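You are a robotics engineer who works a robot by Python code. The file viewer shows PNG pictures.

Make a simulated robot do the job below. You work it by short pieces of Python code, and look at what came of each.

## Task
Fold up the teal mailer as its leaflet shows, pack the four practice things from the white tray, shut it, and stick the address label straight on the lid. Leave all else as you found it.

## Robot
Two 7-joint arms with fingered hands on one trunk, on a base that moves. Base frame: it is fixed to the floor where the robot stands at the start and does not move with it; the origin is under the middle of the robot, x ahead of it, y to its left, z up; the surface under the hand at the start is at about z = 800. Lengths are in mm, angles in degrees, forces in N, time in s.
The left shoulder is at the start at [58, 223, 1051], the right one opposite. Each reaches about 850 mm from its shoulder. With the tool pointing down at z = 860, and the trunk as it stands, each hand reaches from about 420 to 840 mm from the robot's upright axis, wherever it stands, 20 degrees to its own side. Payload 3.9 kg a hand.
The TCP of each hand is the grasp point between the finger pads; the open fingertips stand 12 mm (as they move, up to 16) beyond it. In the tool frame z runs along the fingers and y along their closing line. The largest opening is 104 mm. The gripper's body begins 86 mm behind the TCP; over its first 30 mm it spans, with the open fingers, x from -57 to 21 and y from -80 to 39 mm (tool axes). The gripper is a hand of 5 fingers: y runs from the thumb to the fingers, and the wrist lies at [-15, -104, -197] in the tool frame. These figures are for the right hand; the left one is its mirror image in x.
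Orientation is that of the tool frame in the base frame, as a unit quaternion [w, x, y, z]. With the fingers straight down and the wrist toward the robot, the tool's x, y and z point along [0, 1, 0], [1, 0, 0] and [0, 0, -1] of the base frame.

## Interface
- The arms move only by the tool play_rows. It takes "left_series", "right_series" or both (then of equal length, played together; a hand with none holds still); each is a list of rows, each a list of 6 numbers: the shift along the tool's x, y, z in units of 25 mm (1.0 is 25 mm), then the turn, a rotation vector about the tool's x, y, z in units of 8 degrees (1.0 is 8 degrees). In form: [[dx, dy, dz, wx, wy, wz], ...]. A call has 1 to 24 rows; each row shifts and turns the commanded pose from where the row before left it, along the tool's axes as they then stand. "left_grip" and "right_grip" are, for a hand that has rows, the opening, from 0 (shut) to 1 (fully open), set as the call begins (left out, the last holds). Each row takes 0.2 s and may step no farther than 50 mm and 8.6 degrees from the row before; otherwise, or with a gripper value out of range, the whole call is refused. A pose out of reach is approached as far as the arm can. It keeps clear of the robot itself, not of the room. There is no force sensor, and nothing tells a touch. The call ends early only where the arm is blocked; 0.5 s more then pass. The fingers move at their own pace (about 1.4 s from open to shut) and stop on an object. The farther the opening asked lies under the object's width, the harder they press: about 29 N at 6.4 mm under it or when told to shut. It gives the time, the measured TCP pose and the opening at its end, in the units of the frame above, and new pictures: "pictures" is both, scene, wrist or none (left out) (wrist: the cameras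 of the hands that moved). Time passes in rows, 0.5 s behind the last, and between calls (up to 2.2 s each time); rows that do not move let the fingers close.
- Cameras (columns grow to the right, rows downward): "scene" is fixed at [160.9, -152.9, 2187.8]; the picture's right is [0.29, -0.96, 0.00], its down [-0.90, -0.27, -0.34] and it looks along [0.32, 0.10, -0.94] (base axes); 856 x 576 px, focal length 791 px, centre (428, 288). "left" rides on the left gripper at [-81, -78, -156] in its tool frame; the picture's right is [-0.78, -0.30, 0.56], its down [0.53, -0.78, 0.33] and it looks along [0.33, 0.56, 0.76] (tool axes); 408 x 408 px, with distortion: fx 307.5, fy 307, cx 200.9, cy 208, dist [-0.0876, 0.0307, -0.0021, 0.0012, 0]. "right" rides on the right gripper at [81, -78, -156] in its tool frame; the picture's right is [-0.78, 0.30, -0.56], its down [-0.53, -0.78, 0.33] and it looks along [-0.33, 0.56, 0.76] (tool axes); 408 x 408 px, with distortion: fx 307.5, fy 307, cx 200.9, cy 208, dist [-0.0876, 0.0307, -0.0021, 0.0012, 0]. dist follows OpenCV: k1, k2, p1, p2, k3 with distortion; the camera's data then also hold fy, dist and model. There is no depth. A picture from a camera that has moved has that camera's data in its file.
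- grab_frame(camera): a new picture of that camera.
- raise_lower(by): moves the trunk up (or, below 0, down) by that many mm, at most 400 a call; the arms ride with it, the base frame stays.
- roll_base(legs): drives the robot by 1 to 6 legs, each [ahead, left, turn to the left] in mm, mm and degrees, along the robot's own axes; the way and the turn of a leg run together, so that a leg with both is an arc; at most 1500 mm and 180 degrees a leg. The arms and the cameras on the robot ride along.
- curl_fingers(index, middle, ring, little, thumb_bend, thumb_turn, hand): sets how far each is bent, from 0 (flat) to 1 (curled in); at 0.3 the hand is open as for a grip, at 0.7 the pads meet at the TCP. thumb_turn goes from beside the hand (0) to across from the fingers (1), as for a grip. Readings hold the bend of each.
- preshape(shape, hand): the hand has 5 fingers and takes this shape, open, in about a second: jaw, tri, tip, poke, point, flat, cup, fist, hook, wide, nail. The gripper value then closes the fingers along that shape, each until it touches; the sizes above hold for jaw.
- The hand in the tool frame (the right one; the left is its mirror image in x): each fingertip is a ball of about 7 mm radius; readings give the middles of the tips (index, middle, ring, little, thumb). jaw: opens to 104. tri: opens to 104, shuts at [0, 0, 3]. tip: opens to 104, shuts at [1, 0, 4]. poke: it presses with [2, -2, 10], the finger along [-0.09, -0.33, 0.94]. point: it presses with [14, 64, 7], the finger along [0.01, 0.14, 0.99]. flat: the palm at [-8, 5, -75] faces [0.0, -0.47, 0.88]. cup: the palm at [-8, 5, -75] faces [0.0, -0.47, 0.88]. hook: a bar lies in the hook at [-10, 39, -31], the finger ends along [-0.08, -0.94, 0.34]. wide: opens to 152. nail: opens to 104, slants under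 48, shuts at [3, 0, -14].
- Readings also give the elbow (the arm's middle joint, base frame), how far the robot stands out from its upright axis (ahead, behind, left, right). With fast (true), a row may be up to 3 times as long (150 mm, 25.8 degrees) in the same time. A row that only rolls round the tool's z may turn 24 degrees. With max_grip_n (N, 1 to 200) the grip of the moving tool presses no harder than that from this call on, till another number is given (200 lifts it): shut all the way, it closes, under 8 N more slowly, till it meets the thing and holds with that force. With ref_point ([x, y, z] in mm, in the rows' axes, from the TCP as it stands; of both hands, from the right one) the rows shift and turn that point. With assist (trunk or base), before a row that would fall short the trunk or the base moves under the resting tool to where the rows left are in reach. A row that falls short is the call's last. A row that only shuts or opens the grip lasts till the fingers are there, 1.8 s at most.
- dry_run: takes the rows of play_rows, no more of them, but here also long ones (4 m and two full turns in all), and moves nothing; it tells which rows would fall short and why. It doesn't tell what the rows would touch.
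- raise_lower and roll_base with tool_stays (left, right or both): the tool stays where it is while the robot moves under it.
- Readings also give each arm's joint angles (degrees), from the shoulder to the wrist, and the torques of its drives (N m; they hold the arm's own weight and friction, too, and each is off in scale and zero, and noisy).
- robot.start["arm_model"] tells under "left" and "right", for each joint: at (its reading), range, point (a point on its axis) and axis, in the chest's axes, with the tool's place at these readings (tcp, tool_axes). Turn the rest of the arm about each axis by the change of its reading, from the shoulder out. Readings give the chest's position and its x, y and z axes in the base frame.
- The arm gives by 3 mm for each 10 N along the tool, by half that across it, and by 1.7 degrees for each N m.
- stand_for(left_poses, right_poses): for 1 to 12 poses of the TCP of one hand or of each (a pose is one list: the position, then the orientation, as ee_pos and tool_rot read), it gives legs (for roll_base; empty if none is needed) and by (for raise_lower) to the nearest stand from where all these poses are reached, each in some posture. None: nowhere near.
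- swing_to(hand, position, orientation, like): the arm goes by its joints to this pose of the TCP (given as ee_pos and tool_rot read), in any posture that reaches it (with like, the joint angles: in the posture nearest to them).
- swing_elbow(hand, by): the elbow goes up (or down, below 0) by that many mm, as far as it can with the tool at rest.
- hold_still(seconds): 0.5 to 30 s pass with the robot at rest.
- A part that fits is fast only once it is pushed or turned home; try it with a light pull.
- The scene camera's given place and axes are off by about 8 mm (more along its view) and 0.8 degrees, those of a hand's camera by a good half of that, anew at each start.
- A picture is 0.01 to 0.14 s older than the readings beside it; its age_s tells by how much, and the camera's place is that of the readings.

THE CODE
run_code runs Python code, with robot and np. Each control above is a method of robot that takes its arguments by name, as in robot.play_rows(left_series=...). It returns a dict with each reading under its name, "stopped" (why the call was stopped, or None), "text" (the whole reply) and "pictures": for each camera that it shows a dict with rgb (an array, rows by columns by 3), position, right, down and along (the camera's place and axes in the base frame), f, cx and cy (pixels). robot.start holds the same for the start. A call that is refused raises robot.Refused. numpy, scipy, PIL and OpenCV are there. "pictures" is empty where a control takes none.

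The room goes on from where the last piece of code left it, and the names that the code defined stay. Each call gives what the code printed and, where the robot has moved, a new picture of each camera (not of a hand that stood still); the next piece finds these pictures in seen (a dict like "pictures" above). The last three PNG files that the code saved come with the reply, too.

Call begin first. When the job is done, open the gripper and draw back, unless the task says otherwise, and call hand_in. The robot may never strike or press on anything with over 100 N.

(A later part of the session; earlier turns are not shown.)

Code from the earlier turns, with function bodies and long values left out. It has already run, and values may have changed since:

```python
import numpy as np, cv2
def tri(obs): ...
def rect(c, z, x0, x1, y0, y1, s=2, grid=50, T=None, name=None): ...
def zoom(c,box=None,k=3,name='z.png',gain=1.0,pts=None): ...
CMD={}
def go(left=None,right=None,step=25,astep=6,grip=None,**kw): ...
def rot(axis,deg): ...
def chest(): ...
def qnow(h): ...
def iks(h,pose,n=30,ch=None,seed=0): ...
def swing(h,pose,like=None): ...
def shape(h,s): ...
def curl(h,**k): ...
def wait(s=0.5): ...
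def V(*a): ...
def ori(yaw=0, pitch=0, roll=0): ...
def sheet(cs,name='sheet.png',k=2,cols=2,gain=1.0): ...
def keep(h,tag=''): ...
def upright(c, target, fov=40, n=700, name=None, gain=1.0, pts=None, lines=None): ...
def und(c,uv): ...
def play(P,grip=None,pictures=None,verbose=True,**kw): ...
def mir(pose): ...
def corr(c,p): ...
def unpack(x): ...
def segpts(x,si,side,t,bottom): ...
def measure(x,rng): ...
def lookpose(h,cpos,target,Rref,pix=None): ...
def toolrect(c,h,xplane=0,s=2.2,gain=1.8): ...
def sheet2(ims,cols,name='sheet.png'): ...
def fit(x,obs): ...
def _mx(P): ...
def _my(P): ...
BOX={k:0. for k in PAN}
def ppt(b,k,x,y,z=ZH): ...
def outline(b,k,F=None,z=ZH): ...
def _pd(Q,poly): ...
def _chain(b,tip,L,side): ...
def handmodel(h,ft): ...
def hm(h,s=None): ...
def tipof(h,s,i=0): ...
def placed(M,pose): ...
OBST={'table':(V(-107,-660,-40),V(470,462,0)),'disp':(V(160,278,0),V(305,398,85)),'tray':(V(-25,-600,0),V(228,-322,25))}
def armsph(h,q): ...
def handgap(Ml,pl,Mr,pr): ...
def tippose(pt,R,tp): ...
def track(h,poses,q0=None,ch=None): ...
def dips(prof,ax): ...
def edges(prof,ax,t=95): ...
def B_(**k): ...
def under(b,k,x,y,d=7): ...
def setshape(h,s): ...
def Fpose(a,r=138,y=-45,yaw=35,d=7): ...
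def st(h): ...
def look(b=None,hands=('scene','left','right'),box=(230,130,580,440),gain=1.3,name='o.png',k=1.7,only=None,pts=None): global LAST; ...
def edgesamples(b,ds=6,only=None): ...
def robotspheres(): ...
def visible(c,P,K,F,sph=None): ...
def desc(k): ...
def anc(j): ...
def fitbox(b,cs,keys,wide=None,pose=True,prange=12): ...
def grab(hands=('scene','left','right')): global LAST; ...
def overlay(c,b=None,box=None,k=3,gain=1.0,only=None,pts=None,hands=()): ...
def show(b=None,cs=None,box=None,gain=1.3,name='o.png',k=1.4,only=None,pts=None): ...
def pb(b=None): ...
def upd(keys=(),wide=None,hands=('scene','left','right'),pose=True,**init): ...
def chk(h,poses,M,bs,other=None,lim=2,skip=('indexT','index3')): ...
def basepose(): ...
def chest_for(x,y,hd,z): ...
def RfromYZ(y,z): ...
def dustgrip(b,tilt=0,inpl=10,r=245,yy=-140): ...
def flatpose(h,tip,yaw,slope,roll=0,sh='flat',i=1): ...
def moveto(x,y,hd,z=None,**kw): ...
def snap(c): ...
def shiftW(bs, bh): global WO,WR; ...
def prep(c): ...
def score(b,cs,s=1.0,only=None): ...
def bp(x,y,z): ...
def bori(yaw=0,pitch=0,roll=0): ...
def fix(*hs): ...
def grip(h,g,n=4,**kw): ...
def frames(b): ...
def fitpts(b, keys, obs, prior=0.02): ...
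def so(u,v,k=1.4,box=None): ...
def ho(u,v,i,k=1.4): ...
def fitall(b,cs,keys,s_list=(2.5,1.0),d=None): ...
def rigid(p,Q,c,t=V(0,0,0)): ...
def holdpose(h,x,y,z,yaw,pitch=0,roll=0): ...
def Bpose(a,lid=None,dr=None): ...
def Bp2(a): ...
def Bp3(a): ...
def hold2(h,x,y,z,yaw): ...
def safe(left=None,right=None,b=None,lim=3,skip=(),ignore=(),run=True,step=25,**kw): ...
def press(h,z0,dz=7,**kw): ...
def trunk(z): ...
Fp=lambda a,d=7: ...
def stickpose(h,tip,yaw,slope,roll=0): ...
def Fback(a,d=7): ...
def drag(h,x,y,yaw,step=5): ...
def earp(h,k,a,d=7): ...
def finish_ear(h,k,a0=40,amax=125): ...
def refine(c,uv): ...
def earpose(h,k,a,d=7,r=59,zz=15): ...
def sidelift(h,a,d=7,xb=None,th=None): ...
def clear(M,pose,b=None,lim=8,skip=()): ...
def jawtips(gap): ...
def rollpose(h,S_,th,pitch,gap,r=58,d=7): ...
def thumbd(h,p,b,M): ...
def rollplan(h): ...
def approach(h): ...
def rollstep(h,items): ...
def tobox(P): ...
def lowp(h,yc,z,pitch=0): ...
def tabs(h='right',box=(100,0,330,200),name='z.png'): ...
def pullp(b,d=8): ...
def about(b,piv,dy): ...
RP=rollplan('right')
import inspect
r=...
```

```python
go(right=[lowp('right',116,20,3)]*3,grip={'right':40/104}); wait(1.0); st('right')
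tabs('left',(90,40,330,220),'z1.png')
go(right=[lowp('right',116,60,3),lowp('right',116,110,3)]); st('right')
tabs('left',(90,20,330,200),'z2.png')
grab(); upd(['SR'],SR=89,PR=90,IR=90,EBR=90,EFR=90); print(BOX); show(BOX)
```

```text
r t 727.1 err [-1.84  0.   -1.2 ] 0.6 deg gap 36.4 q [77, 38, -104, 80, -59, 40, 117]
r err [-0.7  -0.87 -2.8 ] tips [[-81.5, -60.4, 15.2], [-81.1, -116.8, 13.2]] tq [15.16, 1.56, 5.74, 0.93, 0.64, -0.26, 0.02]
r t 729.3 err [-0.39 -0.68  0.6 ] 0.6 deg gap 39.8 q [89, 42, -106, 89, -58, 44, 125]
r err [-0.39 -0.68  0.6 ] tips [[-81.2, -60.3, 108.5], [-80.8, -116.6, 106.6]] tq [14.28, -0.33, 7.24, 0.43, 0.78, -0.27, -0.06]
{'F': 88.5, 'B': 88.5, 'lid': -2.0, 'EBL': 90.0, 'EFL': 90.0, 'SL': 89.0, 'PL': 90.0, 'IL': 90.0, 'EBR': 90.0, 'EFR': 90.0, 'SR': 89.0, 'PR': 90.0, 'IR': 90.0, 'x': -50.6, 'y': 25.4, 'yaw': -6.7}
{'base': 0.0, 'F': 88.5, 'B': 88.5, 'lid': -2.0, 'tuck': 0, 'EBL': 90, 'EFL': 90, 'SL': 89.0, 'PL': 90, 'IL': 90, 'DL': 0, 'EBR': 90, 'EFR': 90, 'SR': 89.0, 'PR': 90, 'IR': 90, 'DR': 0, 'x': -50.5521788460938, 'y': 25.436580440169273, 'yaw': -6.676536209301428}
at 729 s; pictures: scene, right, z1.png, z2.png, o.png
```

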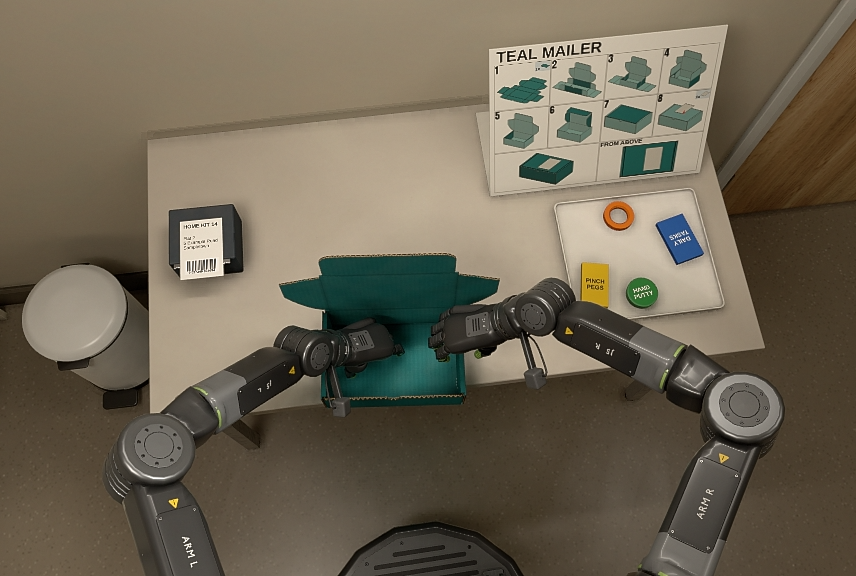

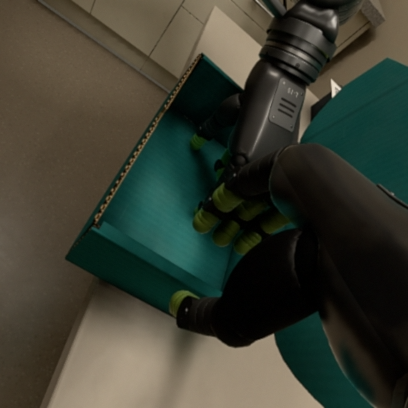

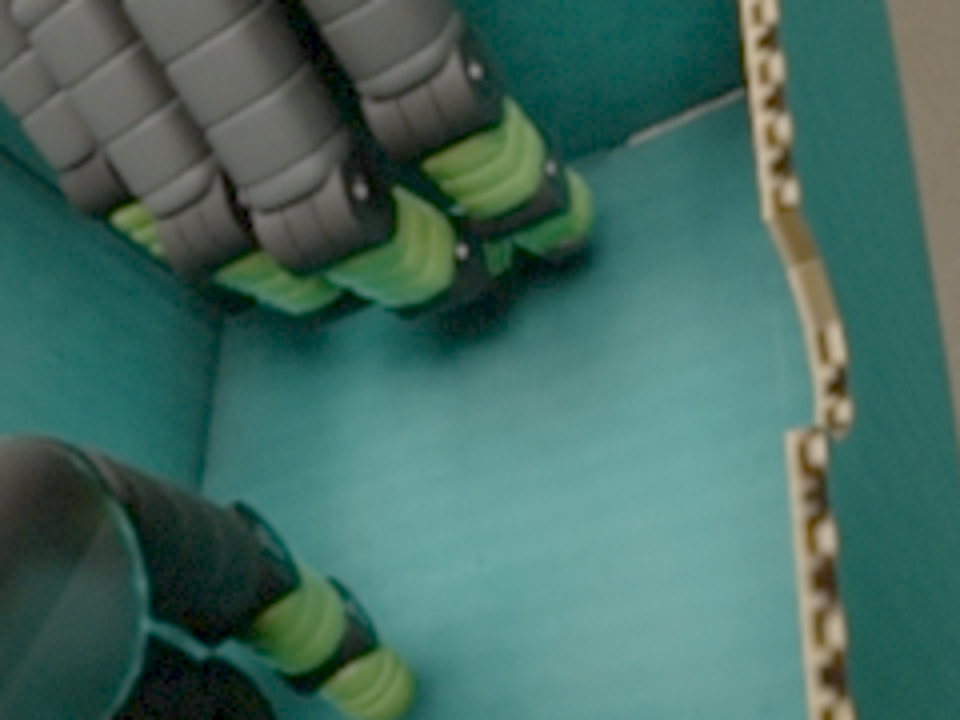

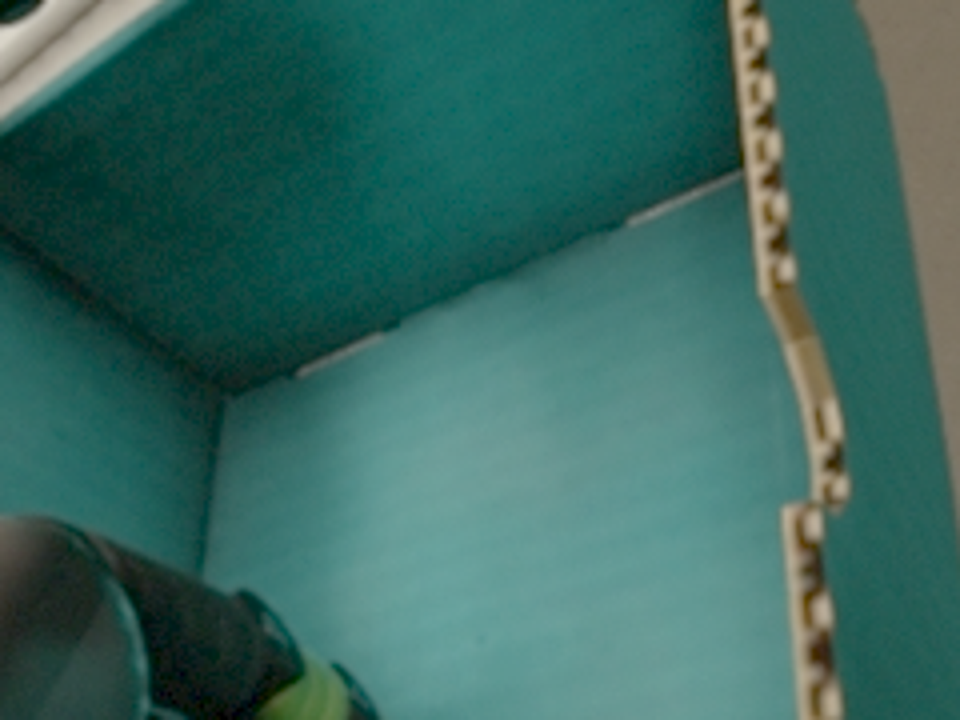

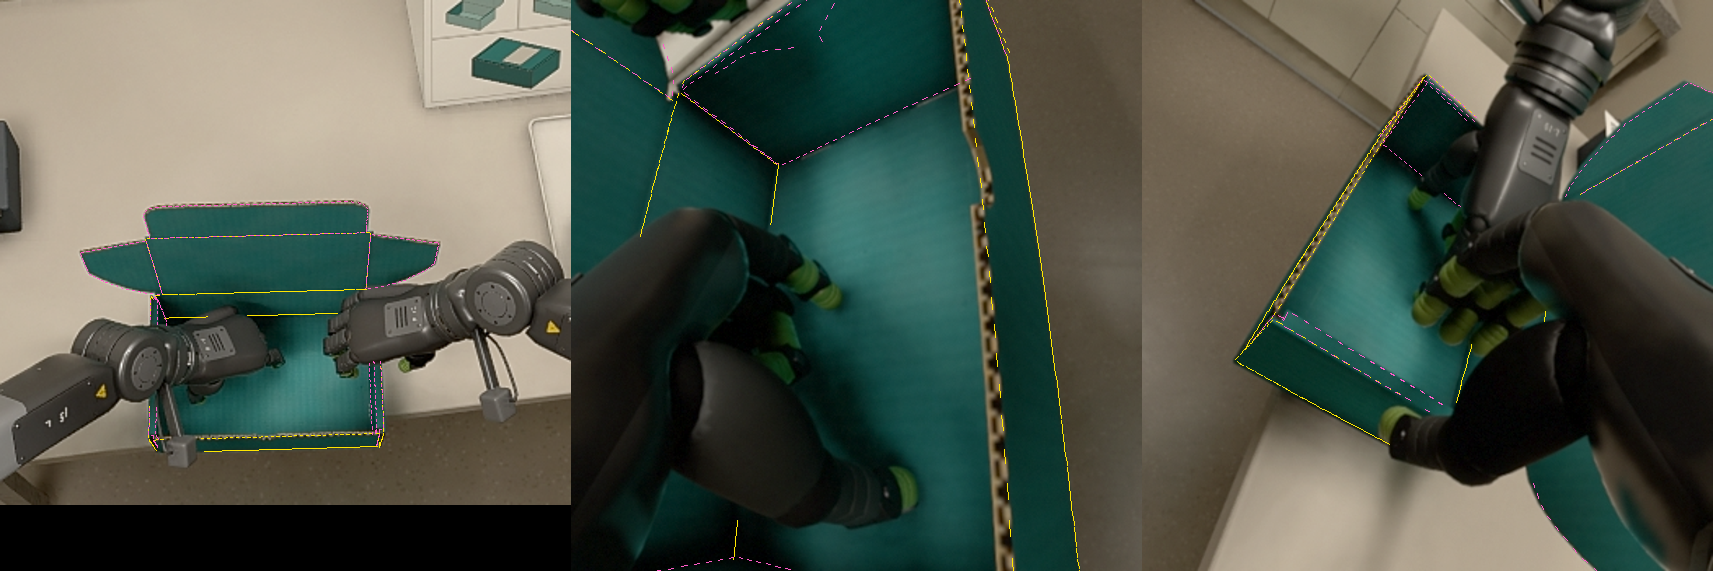

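```python
p,R=CMD['left']
go(left=[(p+V(0,0,12),R),(p+V(0,0,60),R),(p+V(0,20,125),R)],step=20)
setshape('left','jaw'); 
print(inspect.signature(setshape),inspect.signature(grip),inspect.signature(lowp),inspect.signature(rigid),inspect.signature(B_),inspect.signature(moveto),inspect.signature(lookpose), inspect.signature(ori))
print(lowp('left',116,110,3)); print(CMD['left']); print(basepose())
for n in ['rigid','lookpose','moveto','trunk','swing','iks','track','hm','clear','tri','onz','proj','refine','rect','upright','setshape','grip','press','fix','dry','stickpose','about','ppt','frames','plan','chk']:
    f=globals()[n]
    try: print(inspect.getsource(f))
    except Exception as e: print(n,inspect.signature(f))
```

```text
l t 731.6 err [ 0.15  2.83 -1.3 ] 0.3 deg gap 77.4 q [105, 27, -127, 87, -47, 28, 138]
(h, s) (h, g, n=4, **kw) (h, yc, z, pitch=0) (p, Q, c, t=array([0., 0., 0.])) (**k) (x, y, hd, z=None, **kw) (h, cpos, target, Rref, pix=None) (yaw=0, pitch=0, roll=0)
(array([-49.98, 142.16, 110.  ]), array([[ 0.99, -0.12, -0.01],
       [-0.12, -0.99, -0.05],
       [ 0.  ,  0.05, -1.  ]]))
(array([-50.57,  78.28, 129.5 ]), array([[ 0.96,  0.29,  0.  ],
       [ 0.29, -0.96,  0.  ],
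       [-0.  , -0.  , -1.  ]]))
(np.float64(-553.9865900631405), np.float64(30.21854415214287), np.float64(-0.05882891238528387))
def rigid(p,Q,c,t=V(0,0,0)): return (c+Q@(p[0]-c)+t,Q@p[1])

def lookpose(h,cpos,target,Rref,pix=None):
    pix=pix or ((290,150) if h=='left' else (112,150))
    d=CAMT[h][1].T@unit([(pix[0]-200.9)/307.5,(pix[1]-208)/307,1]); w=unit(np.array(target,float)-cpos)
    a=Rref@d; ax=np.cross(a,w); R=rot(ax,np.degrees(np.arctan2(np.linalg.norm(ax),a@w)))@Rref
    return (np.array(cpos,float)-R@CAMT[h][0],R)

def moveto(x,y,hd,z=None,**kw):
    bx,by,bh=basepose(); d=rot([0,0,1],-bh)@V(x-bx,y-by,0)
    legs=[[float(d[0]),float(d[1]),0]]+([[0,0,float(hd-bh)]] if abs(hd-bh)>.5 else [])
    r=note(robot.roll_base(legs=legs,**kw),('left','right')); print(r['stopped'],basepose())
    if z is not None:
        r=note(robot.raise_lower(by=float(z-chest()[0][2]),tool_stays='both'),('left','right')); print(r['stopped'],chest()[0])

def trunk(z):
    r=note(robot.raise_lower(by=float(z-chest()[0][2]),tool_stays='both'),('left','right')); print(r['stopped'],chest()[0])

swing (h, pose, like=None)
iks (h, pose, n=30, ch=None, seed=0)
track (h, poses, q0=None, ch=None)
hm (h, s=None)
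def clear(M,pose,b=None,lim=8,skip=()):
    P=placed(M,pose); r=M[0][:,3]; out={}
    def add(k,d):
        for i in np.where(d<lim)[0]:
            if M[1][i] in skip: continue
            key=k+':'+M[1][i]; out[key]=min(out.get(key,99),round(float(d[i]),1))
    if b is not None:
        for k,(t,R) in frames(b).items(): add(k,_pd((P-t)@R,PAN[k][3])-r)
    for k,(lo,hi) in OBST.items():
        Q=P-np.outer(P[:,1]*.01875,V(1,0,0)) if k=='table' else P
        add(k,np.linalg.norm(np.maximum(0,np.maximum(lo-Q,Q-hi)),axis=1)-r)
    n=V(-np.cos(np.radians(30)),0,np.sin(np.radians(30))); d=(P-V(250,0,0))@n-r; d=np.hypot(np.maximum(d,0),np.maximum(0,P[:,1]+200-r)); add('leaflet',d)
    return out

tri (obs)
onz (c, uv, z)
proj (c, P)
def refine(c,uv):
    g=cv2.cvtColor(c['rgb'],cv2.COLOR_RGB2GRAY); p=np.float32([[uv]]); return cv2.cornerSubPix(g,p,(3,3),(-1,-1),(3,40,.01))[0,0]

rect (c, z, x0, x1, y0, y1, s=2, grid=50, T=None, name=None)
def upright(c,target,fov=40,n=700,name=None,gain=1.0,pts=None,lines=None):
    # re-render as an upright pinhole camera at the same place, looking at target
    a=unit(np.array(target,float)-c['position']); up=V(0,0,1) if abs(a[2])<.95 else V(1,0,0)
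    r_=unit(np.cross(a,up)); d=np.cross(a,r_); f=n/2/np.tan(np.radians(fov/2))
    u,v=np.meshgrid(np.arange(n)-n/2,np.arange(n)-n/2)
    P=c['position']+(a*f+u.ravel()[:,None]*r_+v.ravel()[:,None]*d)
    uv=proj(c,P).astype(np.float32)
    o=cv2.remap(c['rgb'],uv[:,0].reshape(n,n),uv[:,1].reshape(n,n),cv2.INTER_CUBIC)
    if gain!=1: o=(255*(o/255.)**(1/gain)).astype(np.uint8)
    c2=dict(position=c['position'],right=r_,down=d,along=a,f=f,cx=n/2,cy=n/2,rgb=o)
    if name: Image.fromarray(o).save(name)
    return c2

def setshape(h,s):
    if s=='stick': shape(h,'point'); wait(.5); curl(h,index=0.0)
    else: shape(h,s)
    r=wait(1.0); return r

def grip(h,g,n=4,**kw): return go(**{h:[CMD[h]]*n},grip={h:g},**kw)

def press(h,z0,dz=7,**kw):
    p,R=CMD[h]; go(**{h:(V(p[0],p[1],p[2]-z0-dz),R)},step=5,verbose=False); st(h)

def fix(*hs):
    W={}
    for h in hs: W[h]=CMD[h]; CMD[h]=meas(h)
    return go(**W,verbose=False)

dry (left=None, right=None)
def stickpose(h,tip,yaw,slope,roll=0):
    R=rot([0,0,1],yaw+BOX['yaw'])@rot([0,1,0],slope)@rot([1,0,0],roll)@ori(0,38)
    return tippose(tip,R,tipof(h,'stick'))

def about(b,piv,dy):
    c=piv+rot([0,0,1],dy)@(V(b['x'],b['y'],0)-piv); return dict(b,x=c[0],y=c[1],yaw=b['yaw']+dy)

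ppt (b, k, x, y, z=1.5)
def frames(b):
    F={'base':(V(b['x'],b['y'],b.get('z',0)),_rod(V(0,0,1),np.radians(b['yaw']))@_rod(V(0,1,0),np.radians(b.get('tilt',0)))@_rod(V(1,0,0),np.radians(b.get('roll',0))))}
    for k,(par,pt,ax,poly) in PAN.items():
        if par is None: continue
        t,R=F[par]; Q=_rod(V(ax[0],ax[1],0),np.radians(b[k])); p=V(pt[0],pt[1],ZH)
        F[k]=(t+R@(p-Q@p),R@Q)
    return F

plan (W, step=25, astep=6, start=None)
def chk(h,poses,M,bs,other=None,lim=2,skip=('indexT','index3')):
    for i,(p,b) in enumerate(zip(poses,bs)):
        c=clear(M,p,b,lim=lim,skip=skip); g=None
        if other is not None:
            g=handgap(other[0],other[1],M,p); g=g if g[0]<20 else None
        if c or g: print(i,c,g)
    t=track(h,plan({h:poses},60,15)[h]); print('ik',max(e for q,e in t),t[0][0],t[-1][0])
at 734 s; pictures: scene, left
```

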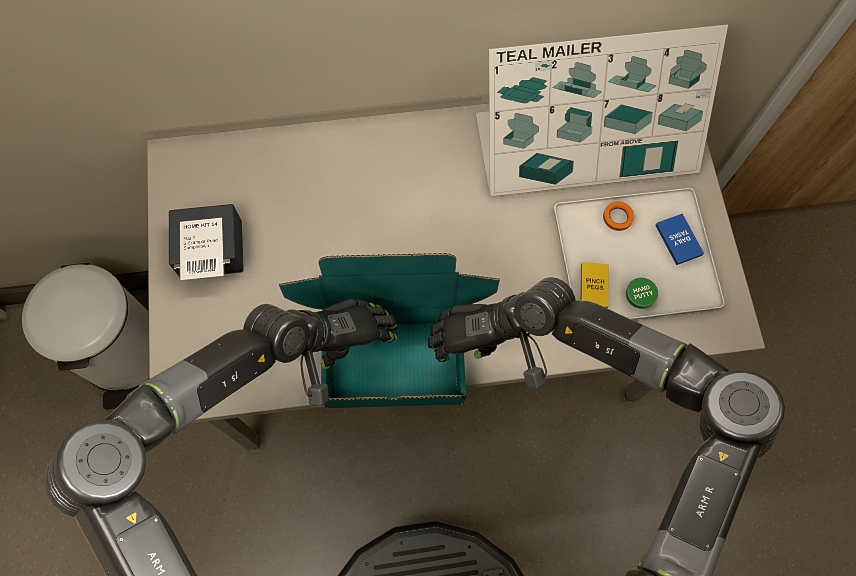

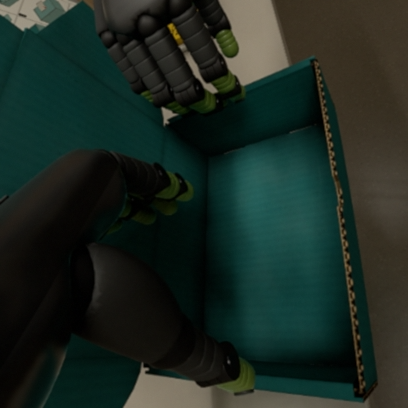

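```python
grab(); upd([]); 
safe(left=[lowp('left',117,120,3)],grip={'left':40/104}); fix('left','right')
safe(left=[lowp('left',117,50,3)],right=[lowp('right',117,50,3)],step=20)
fix('left','right'); st('left'); st('right')
go(left=[CMD['left']]*6,right=[CMD['right']]*6,grip={'left':0,'right':0},max_grip_n=8); wait(.5)
st('left'); st('right')
b0=dict(BOX); c=V(b0['x'],b0['y'],0); tgt=V(-14,20,0); dyaw=0-b0['yaw']
L0,R0=CMD['left'],CMD['right']
fs=np.linspace(0,1,8)[1:]
go(left=[rigid(L0,rot([0,0,1],dyaw*f),c,(tgt-c)*f) for f in fs],right=[rigid(R0,rot([0,0,1],dyaw*f),c,(tgt-c)*f) for f in fs])
st('left'); st('right')
go(left=[CMD['left']]*4,right=[CMD['right']]*4,grip={'left':40/104,'right':40/104}); wait(.5)
BOX.update(x=-14,y=20,yaw=0)
go(left=[lowp('left',117,125,3)],right=[lowp('right',117,125,3)])
grab(); upd([]); show(BOX)
```

```text
{'F': 88.5, 'B': 88.5, 'lid': -2.0, 'EBL': 90.0, 'EFL': 90.0, 'SL': 89.0, 'PL': 90.0, 'IL': 90.0, 'EBR': 90.0, 'EFR': 90.0, 'SR': 89.0, 'PR': 90.0, 'IR': 90.0, 'x': -49.0, 'y': 25.7, 'yaw': -6.8}
l t 735.6 err [ 2.19  1.09 -1.7 ] 0.0 deg gap 39.4 q [93, 34, -112, 73, -40, 56, 101]
l t 738.1 err [-2.26 -2.01 -0.7 ] 0.2 deg gap 39.4 q [85, 31, -112, 68, -40, 52, 95]
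r t 738.1 err [ 0.05 -0.48  1.7 ] 0.4 deg gap 39.8 q [82, 40, -106, 85, -59, 39, 121]
l err [2.31 1.36 0.7 ] tips [[-54.7, 118.7, 48.0], [-42.7, 172.7, 45.8]] tq [17.44, 0.42, 6.08, -0.88, 0.68, -0.06, -0.05]
r err [ 1.33  0.13 -0.4 ] tips [[-77.3, -60.5, 47.8], [-77.6, -116.8, 45.4]] tq [14.77, 0.34, 6.63, 1.36, 0.47, -0.47, -0.03]
l t 741.8 err [1.17 0.35 1.1 ] 0.5 deg gap 4.6 q [85, 31, -111, 67, -40, 53, 95]
r t 741.8 err [ 2.02  1.36 -1.1 ] 0.5 deg gap 3.9 q [82, 40, -106, 84, -58, 40, 120]
l err [1.17 0.35 1.1 ] tips [[-53.8, 135.7, 46.7], [-44.9, 156.0, 48.1]] tq [17.31, 2.67, 4.99, -2.7, 0.1, 0.1, -0.03]
r err [ 1.92  1.62 -1.  ] tips [[-79.1, -78.2, 44.9], [-75.7, -98.7, 45.7]] tq [14.53, 2.99, 4.74, 0.37, -0.1, 0.13, 0.02]
l t 744.1 err [-0.18 -0.29  1.6 ] 0.3 deg gap 4.5 q [85, 30, -112, 66, -40, 48, 100]
r t 744.1 err [0.24 1.42 0.6 ] 0.5 deg gap 2.4 q [79, 32, -100, 65, -51, 54, 104]
l err [-0.18 -0.29  1.6 ] tips [[-33.4, 129.7, 46.8], [-26.7, 149.1, 48.7]] tq [18.53, 3.0, 5.05, -2.14, 0.16, -0.14, 0.0]
r err [0.24 1.42 0.6 ] tips [[-32.2, -88.0, 46.3], [-26.8, -108.0, 46.6]] tq [15.6, 2.76, 4.99, 0.27, 0.03, -0.21, 0.02]
l t 746.2 err [1.64 0.51 1.  ] 0.4 deg gap 39.1 q [85, 30, -112, 66, -40, 48, 100]
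r t 746.2 err [ 1.34  0.24 -1.  ] 0.3 deg gap 40.0 q [79, 32, -100, 65, -51, 54, 104]
l t 747.8 err [1.19 2.38 2.  ] 0.5 deg gap 39.1 q [94, 33, -112, 72, -41, 52, 107]
r t 747.8 err [ 0.47 -0.68 -0.3 ] 0.2 deg gap 40.0 q [86, 35, -99, 71, -52, 57, 111]
{'F': 88.5, 'B': 88.5, 'lid': -2.0, 'EBL': 90.0, 'EFL': 90.0, 'SL': 89.0, 'PL': 90.0, 'IL': 90.0, 'EBR': 90.0, 'EFR': 90.0, 'SR': 89.0, 'PR': 90.0, 'IR': 90.0, 'x': -15.4, 'y': 20.9, 'yaw': 0.2}
at 748 s; pictures: scene, right, left, o.png
```

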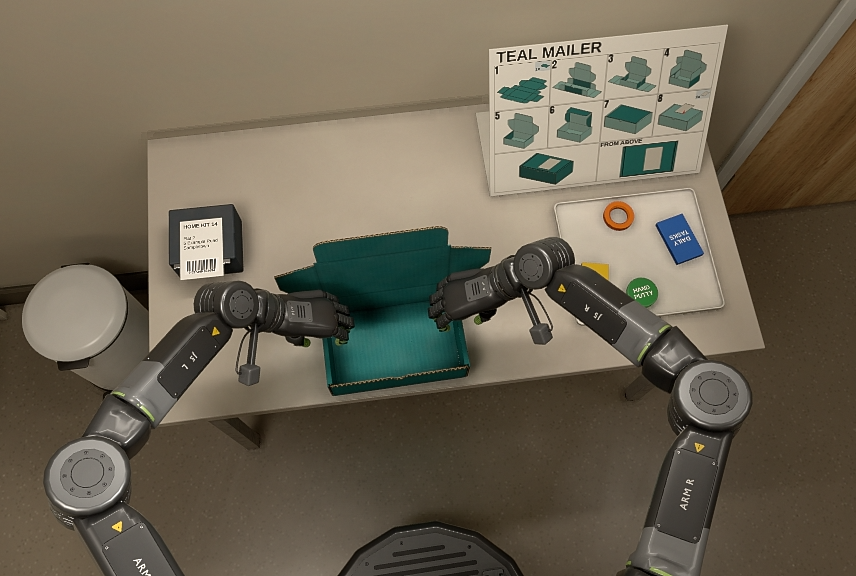

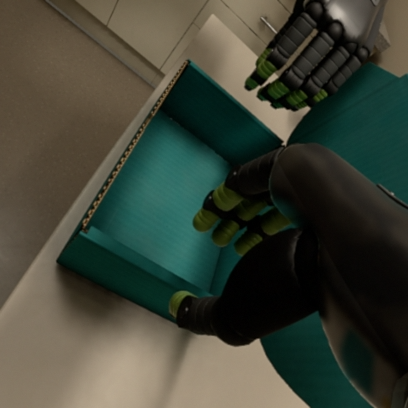

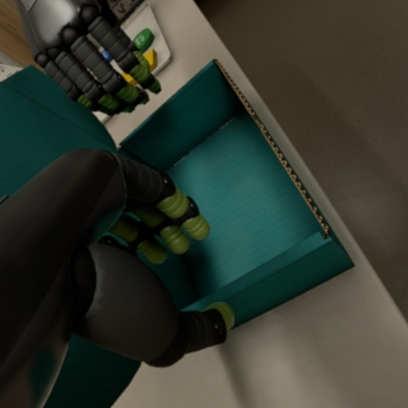

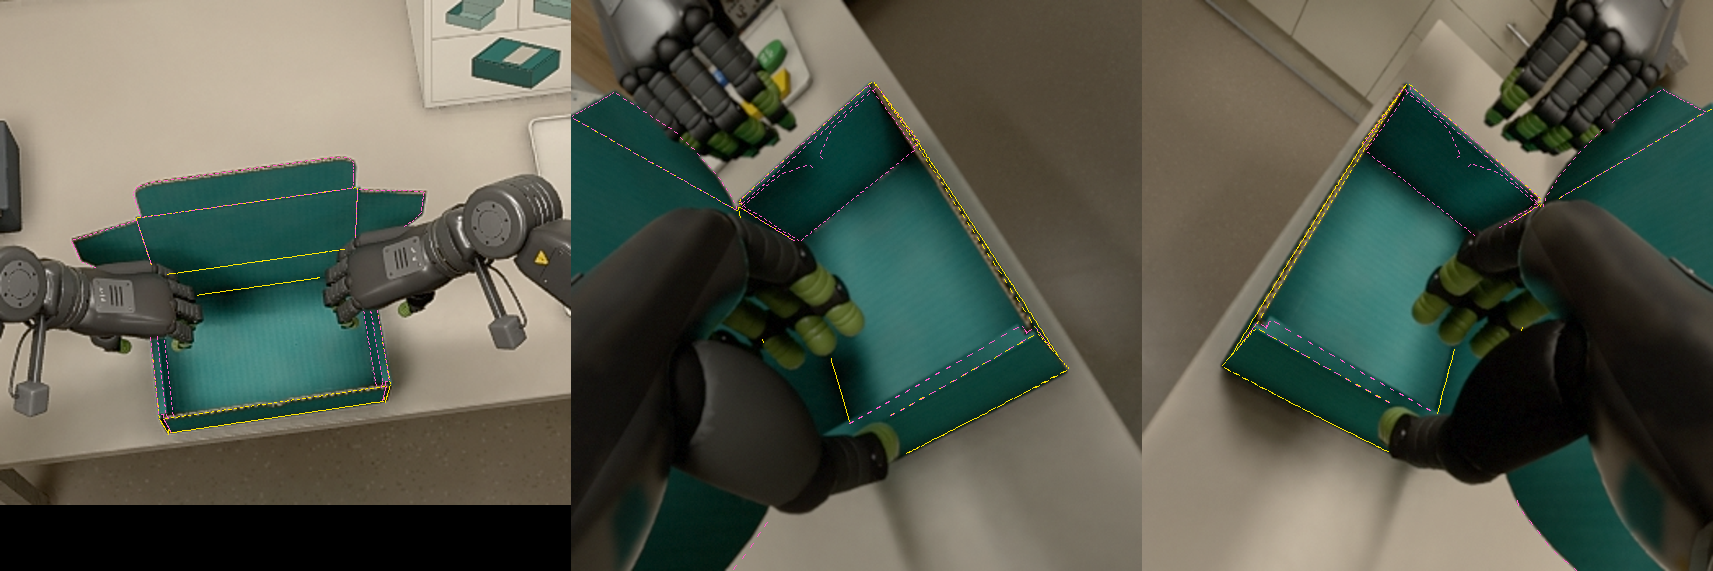

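```python
print(OBST)
safe(left=[lowp('left',130,170,3),(V(-170,300,200),ori(-45,10))],right=[lowp('right',130,170,3),(V(-150,-200,200),ori(45,10))],step=40)
print(ori(45,10), chest())
moveto(-510,-220,0)
print(CMD)
r=robot.grab_frame(camera='right')
print(r['text'][:1500])
```

```text
{'table': (array([-108.5, -660. ,  -40. ]), array([470., 462.,   0.])), 'disp': (array([162., 278.,   0.]), array([280., 410.,  75.])), 'tray': (array([ -25., -600.,    0.]), array([ 228., -322.,   25.])), 'label': (array([133., 300.,  68.]), array([250., 386.,  78.]))}
n 32 {'right ik': (13.0, [133, 72, -145, 123, -78, 24, 170])}
Traceback (most recent call last):
  File "code100", line 2, in <module>
    safe(left=[lowp('left',130,170,3),(V(-170,300,200),ori(-45,10))],right=[lowp('right',130,170,3),(V(-150,-200,200),ori(45,10))],step=40)
    ~~~~^^^^^^^^^^^^^^^^^^^^^^^^^^^^^^^^^^^^^^^^^^^^^^^^^^^^^^^^^^^^^^^^^^^^^^^^^^^^^^^^^^^^^^^^^^^^^^^^^^^^^^^^^^^^^^^^^^^^^^^^^^^^^^^^^^^
  File "code49", line 18, in safe
    if bad: print('n',n,bad); raise RuntimeError('unsafe')
                              ^^^^^^^^^^^^^^^^^^^^^^^^^^^^
RuntimeError: unsafe
at 748 s; pictures: none, as the robot has not moved
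```

```python
safe(left=[lowp('left',150,170,3),(V(-90,230,210),lowp('left',150,170,3)[1])],right=[lowp('right',150,170,3),(V(-90,-200,210),lowp('right',150,170,3)[1])],step=40)
print(ori(45,10), chest())
for h,P in (('right',(V(-150,-240,200),ori(30,15))),('left',(V(-170,300,200),ori(-30,15)))):
    s=iks(h,P); print(h); 
    try:
        for x in s[:8]: print(x)
    except Exception as e: print(s)
```

```text
l t 750.0 err [-0.46  2.02  2.6 ] 0.2 deg gap 39.1 q [106, 52, -113, 90, -43, 59, 111]
r t 750.0 err [ 0.59 -0.48  0.1 ] 0.4 deg gap 40.0 q [95, 56, -98, 88, -51, 67, 112]
[[-0.71  0.7   0.12]
 [ 0.71  0.7   0.12]
 [ 0.    0.17 -0.98]] (array([-580.77,   27.82,  414.  ]), array([[ 1.  , -0.  ,  0.02],
       [ 0.  ,  1.  , -0.  ],
       [-0.02,  0.  ,  1.  ]]))
right
(13.924536129777579, array([  68.03,   86.62,  -77.24,  130.08, -117.5 ,   33.63, -154.61]))
(13.908108911682774, array([  43.2 ,   85.82,  -51.47,  130.09, -116.99,   35.35, -156.13]))
(13.874335389637338, array([ -24.59,  108.04,    5.59,  130.13, -134.6 ,   17.46, -127.76]))
(13.87306375920744, array([ 46.91,  86.04, -55.35, 130.13,  62.87, -35.03,  24.12]))
(13.860095872198372, array([-23.71, 121.86,  -2.98, 130.14,  -5.34, -11.55, 110.17]))
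(13.83876057197611, array([  6.5 ,  46.18,   8.16, 130.16,  60.85, -74.63,  -0.93]))
(13.832137869177245, array([-25.72, 104.58,   8.7 , 130.17,  51.57, -20.08,  43.96]))
(13.829708328947618, array([-28.62, 101.22,  13.47, 130.17,  55.73, -23.07,  37.95]))
left
(11.182550651630635, array([  65.26,   90.57,  -76.02,  132.82, -117.3 ,   31.42, -155.16]))
(11.181346817116406, array([  0.75,  47.66,  12.81, 132.82,  63.12, -73.13,  -1.11]))
(11.178799808788597, array([ -12.31,  104.15,   -6.07,  132.82, -130.16,   18.72, -135.38]))
(11.178667028789164, array([  12.48,   17.33,   23.82,  132.82,   51.73, -102.19,  -19.33]))
(11.178033793880815, array([ -9.85,  77.38,   6.05, 132.82,  65.8 , -43.81,  15.01]))
(11.17737122543619, array([-18.27, 120.99,  -9.64, 132.82, -11.89, -11.5 , 114.48]))
(11.17223559901143, array([  54.3 ,   90.61,  -65.13,  132.83, -117.39,   31.32, -155.01]))
(11.16600079352034, array([  8.78,  25.82,  20.29, 132.83,  55.98, -94.25, -13.5 ]))
at 750 s; pictures: scene, right, left
```

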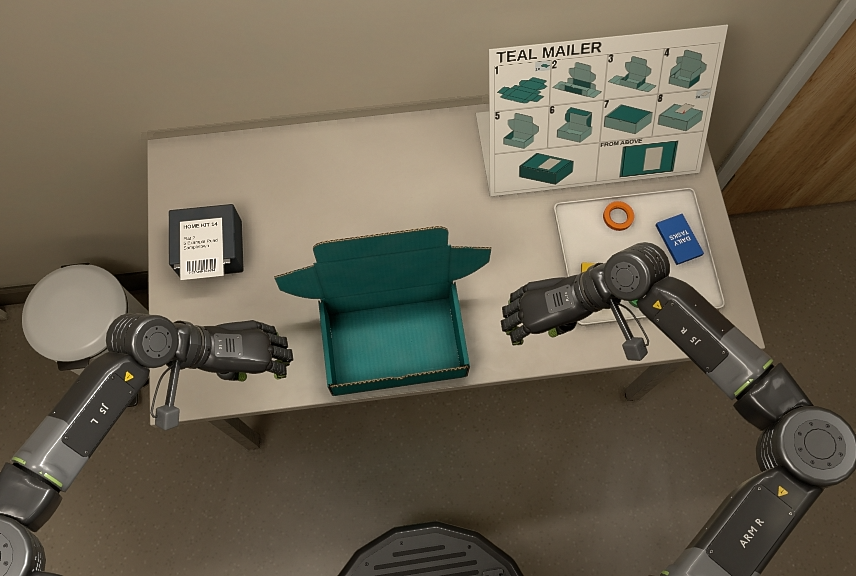

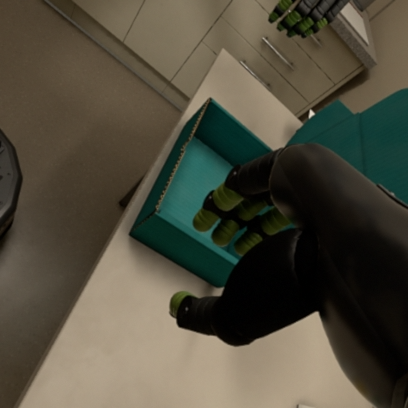

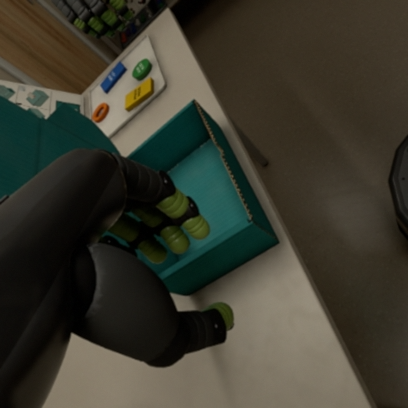

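```python
swing('left',(V(-150,380,220),ori(-20,15)),like=[30,50,-20,120,60,-75,10])
swing('right',(V(-110,-200,220),ori(20,15)),like=[30,50,-20,120,60,-75,10])
moveto(-510,-220,0)
print(CMD); print(qnow('left'),qnow('right'))
r=robot.grab_frame(camera='right')
print(r['text'][:2500])
```

```text
swing None err [-1.27  0.13  0.2 ] q [ -8.5  61.7  23.4 126.4  69.2 -63.6   4.5]
swing None err [-0.81  0.55  1.2 ] q [ 29.7  56.5 -21.8 129.9  47.9 -70.4  29.2]
None (np.float64(-511.0099134671914), np.float64(-220.37981032922087), np.float64(-0.45882891238528245))
{'left': (array([-106.39,  128.41,  222.8 ]), array([[ 0.34,  0.91,  0.25],
       [ 0.94, -0.33, -0.09],
       [ 0.  ,  0.26, -0.97]])), 'right': (array([ -66.21, -450.81,  219.8 ]), array([[-0.34,  0.91,  0.25],
       [ 0.94,  0.32,  0.09],
       [ 0.  ,  0.26, -0.97]]))}
[ -8.4  61.8  23.1 126.4  69.1 -63.5   4.6] [ 29.7  56.5 -21.8 129.9  47.9 -70.4  29.2]
taken
at 761 s; pictures: scene, right, left
```

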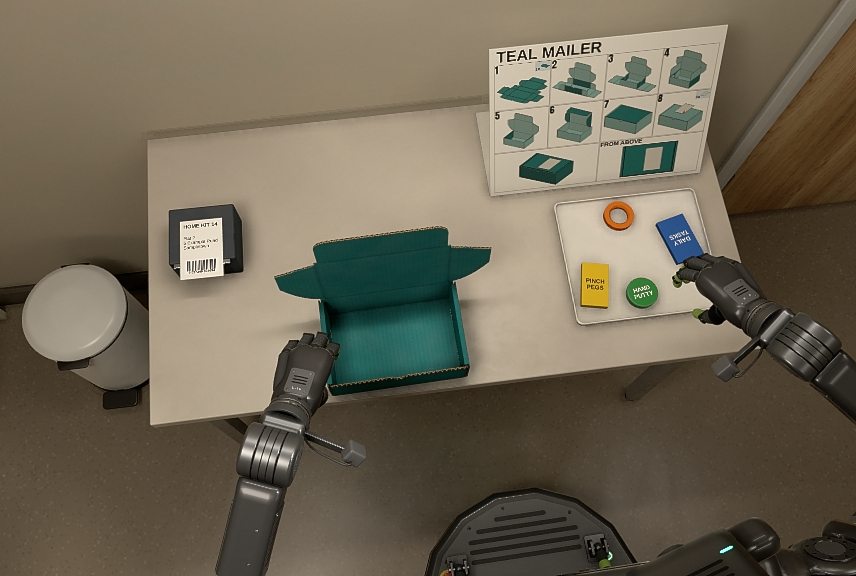

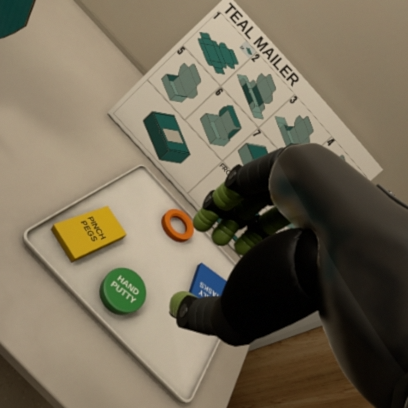

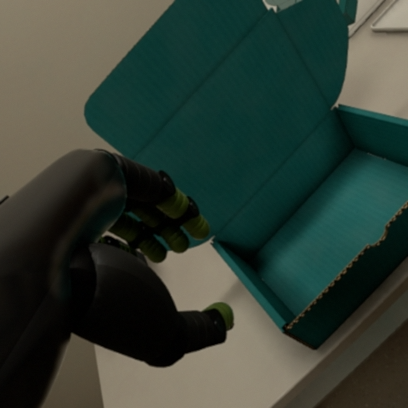

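```python
grab(); upd([])
C0=snap('right')
P1=lookpose('right',V(-60,-470,290),V(90,-450,10),CMD['right'][1],pix=(100,200)); print(P1)
safe(right=[P1],step=40); wait(.5); C1=snap('right')
P2=lookpose('right',V(10,-560,290),V(130,-490,10),CMD['right'][1],pix=(100,200)); print(P2)
safe(right=[P2],step=40); wait(.5); C2=snap('right')
zoom(C1,(0,60,260,380),3,'z1.png'); zoom(C2,(0,60,260,380),3,'z2.png'); zoom(snap('scene'),(550,180,730,330),6,'z3.png')
```

```text
{'F': 88.5, 'B': 88.5, 'lid': -2.0, 'EBL': 90.0, 'EFL': 90.0, 'SL': 89.0, 'PL': 90.0, 'IL': 90.0, 'EBR': 90.0, 'EFR': 90.0, 'SR': 89.0, 'PR': 90.0, 'IR': 90.0, 'x': -16.5, 'y': 21.4, 'yaw': -0.2}
(array([  44.4 , -524.99,  138.26]), array([[-0.3 ,  0.95,  0.02],
       [ 0.95,  0.3 , -0.02],
       [-0.03,  0.01, -1.  ]]))
r t 762.9 err [ 1.03  0.05 -0.56] 0.3 deg gap 40.0 q [45, 46, -32, 92, 53, -72, 7]
(array([ 104.14, -584.3 ,  124.18]), array([[-0.37,  0.93, -0.07],
       [ 0.92,  0.38,  0.12],
       [ 0.14, -0.02, -0.99]]))
r t 765.0 err [0.12 0.77 0.82] 0.2 deg gap 40.0 q [57, 39, -30, 57, 68, -71, -22]
at 766 s; pictures: scene, right, z1.png, z2.png, z3.png
```

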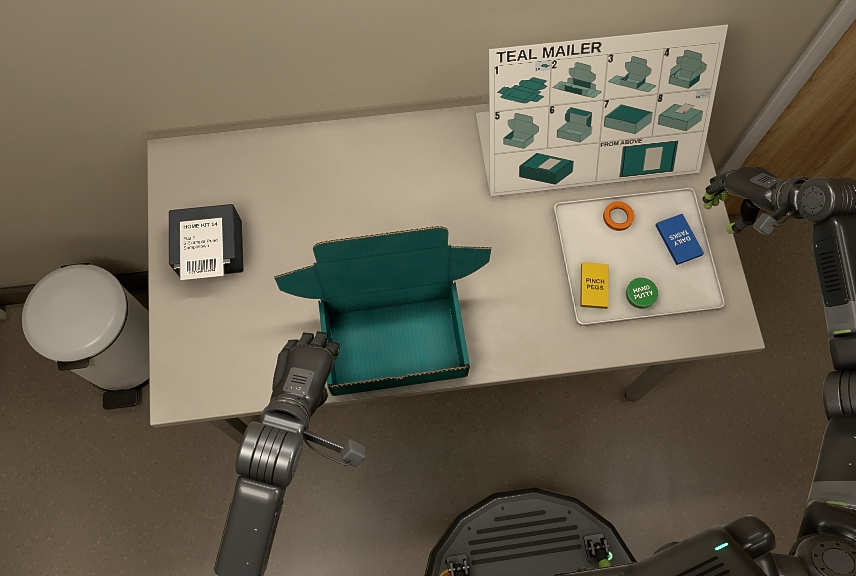

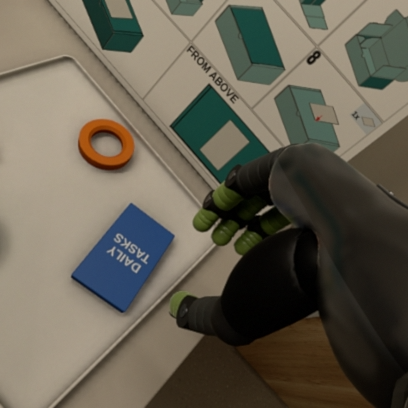

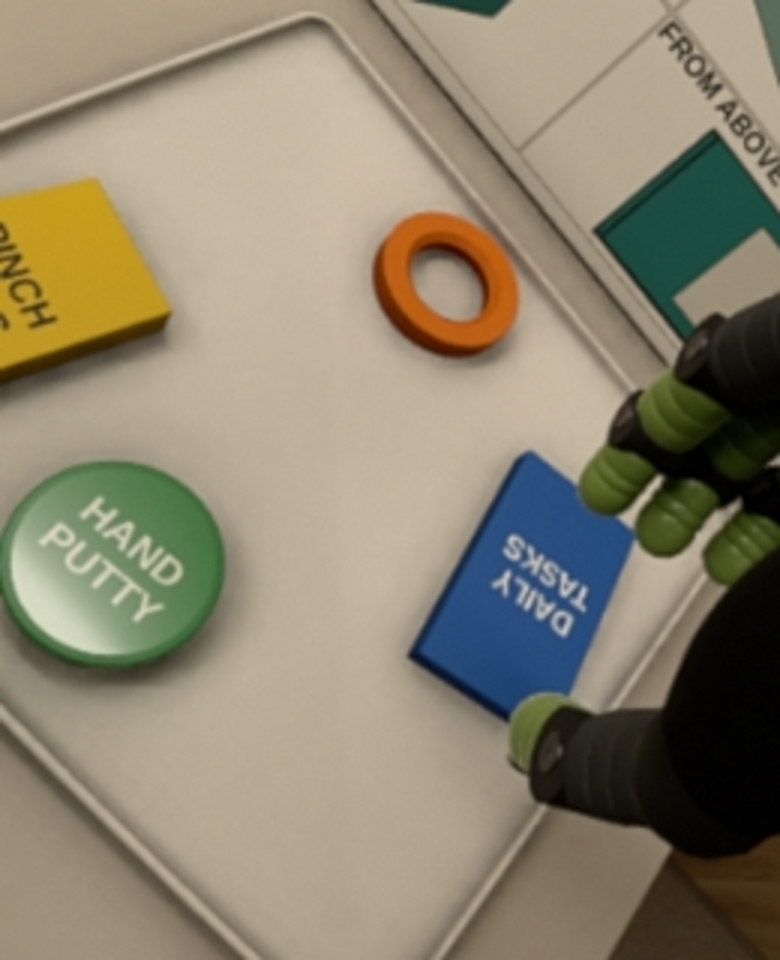

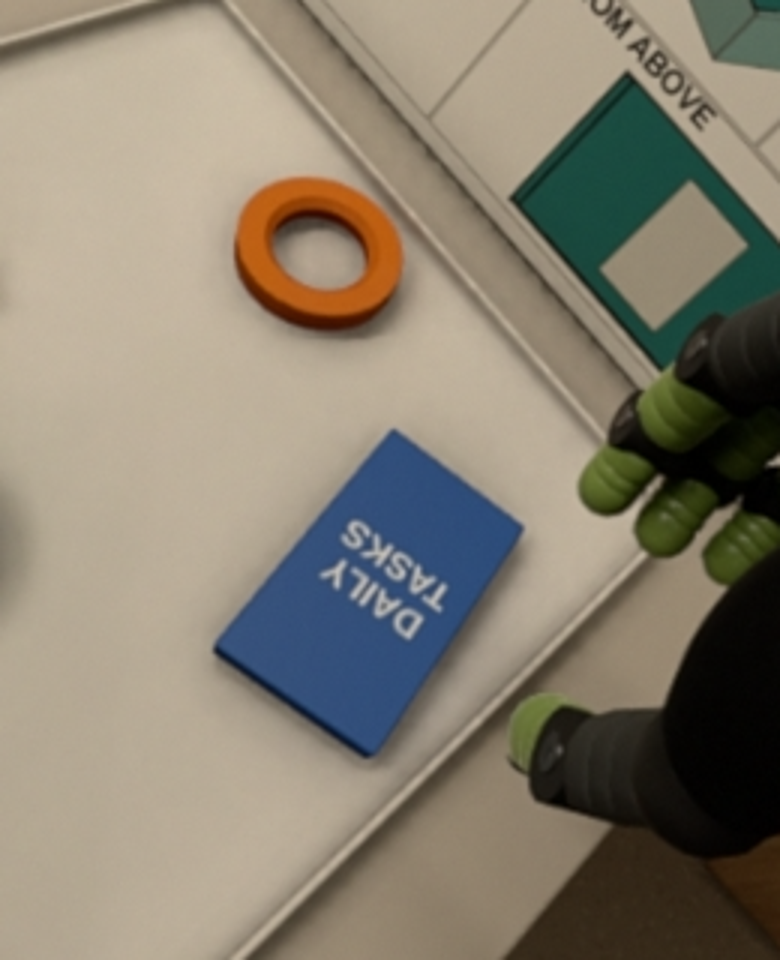

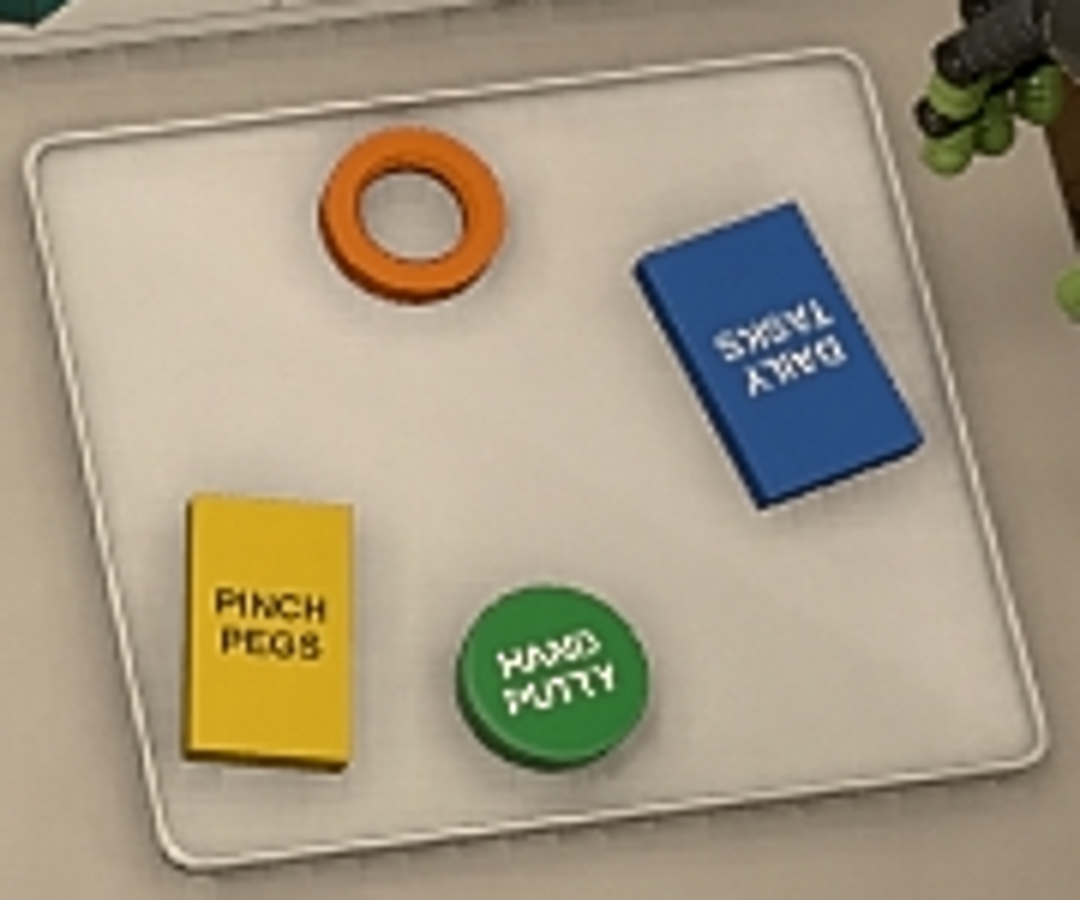

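```python
S=snap('scene')
zs=lambda u,v:(550+u/6-.5,180+v/6-.5); zc=lambda u,v:(0+u/3-.5,60+v/3-.5)
for n,o in dict(bFL=[(S,zs(641,258)),(C2,zc(393,429)),(C1,zc(531,452))],bFR=[(S,zs(795,203)),(C2,zc(523,527))],bNR=[(S,zs(922,437)),(C2,zc(373,753))],bNL=[(S,zs(768,496)),(C2,zc(217,648))],
  yFL=[(S,zs(195,493)),(C1,zc(96,178))],yFR=[(S,zs(354,504)),(C1,zc(171,312))],
  g=[(S,zs(556,672)),(C1,zc(113,560))],o=[(S,zs(415,208)),(C1,zc(449,277)),(C2,zc(320,245))]).items():
    print(n,tri(o))
zoom(C0,(10,150,250,350),4,'z1.png')
```

```text
bFL (array([ 147.9 , -510.17,   17.69]), [0.3577967882133995, 0.5710437537958157, 0.3766311686565232])
bFR (array([ 158.26, -562.85,   20.53]), [0.275501787420073, 0.5198499832927632])
bNR (array([  74.25, -582.53,   18.52]), [0.27763146493251695, 0.6141739360992224])
bNL (array([  62.72, -530.97,   14.61]), [0.0626951500582565, 0.11416755675661154])
yFL (array([  88.46, -351.27,   19.33]), [0.2327997813343424, 0.4979025564744813])
yFR (array([  76.55, -399.18,   21.23]), [0.02971761947166667, 0.06662522072242139])
g (array([  12.59, -447.7 ,   24.08]), [0.3121361454379417, 0.7533654981884415])
o (array([ 174.79, -441.84,   16.68]), [0.4562814927758383, 1.21530611824987, 0.6864935298061681])
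at 766 s; pictures: z1.png
```

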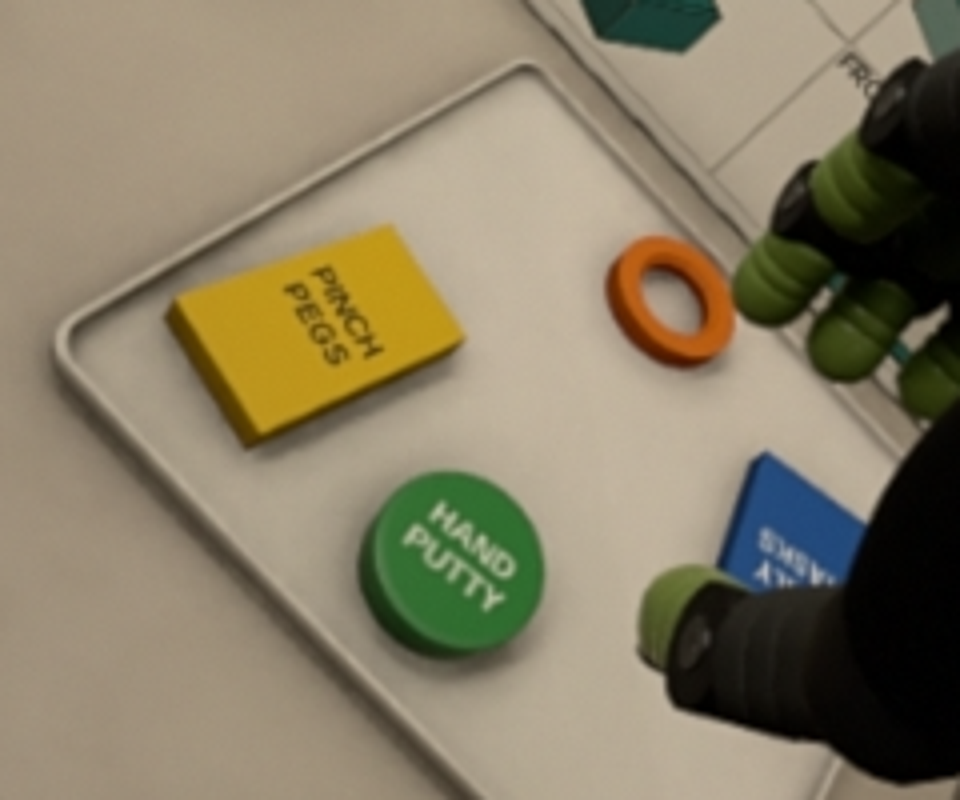

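```python
z0=lambda u,v:(10+u/4-.5,150+v/4-.5)
for n,o in dict(yFL=[(S,zs(195,493)),(C1,zc(96,178)),(C0,z0(394,224))],yFR=[(S,zs(354,504)),(C1,zc(171,312)),(C0,z0(465,336))],yNR=[(S,zs(350,761)),(C0,z0(258,437))],yNL=[(S,zs(190,749)),(C0,z0(177,297))],
  yNRb=[(S,zs(345,771)),(C0,z0(247,447))],yNLb=[(S,zs(183,760)),(C0,z0(166,320))],bNLb=[(S,zs(760,510)),(C2,zc(214,653)),(C1,zc(408,657))],
  g=[(S,zs(556,672)),(C1,zc(113,560)),(C0,z0(460,560))],tFL=[(S,zs(35,148)),(C1,zc(315,16)),(C0,z0(528,64))],tNL=[(S,zs(172,858)),(C0,z0(60,350))]).items():
    print(n,tri(o))
a=rect(S,18,-40,240,-620,-300,s=3,grid=20,name='z1.png')
a=rect(C1,18,-40,240,-620,-300,s=3,grid=20,name='z2.png')
```

```text
yFL (array([  88.41, -351.08,   19.31]), [0.2046503313974728, 0.6546838972696768, 0.26761735973850675])
yFR (array([  76.55, -398.3 ,   20.3 ]), [0.6052423245351017, 0.9669911005120365, 1.3687400338089044])
yNR (array([  -5.93, -379.5 ,   18.92]), [0.2212635066498363, 0.3648272846015892])
yNL (array([   5.24, -331.67,   20.38]), [0.1937286364257135, 0.32414030170037317])
yNRb (array([  -7.05, -379.08,   12.66]), [0.21197498275622093, 0.3482144215085989])
yNLb (array([   6.18, -332.31,    6.14]), [0.12033326179444695, 0.20058890031695803])
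bNLb (array([  62.52, -530.29,    5.82]), [0.6843622280175895, 0.6624285600026725, 1.1591075018962282])
g (array([  13.05, -447.77,   20.93]), [0.5433442779056693, 1.283546558498744, 0.8744887367791236])
tFL (array([ 214.36, -325.59,   12.07]), [0.9787074528393147, 0.44688269343141507, 0.8211928355206021])
tNL (array([ -24.2 , -322.55,    4.68]), [0.06142880781008887, 0.11530358516699649])
at 766 s; pictures: z1.png, z2.png
```

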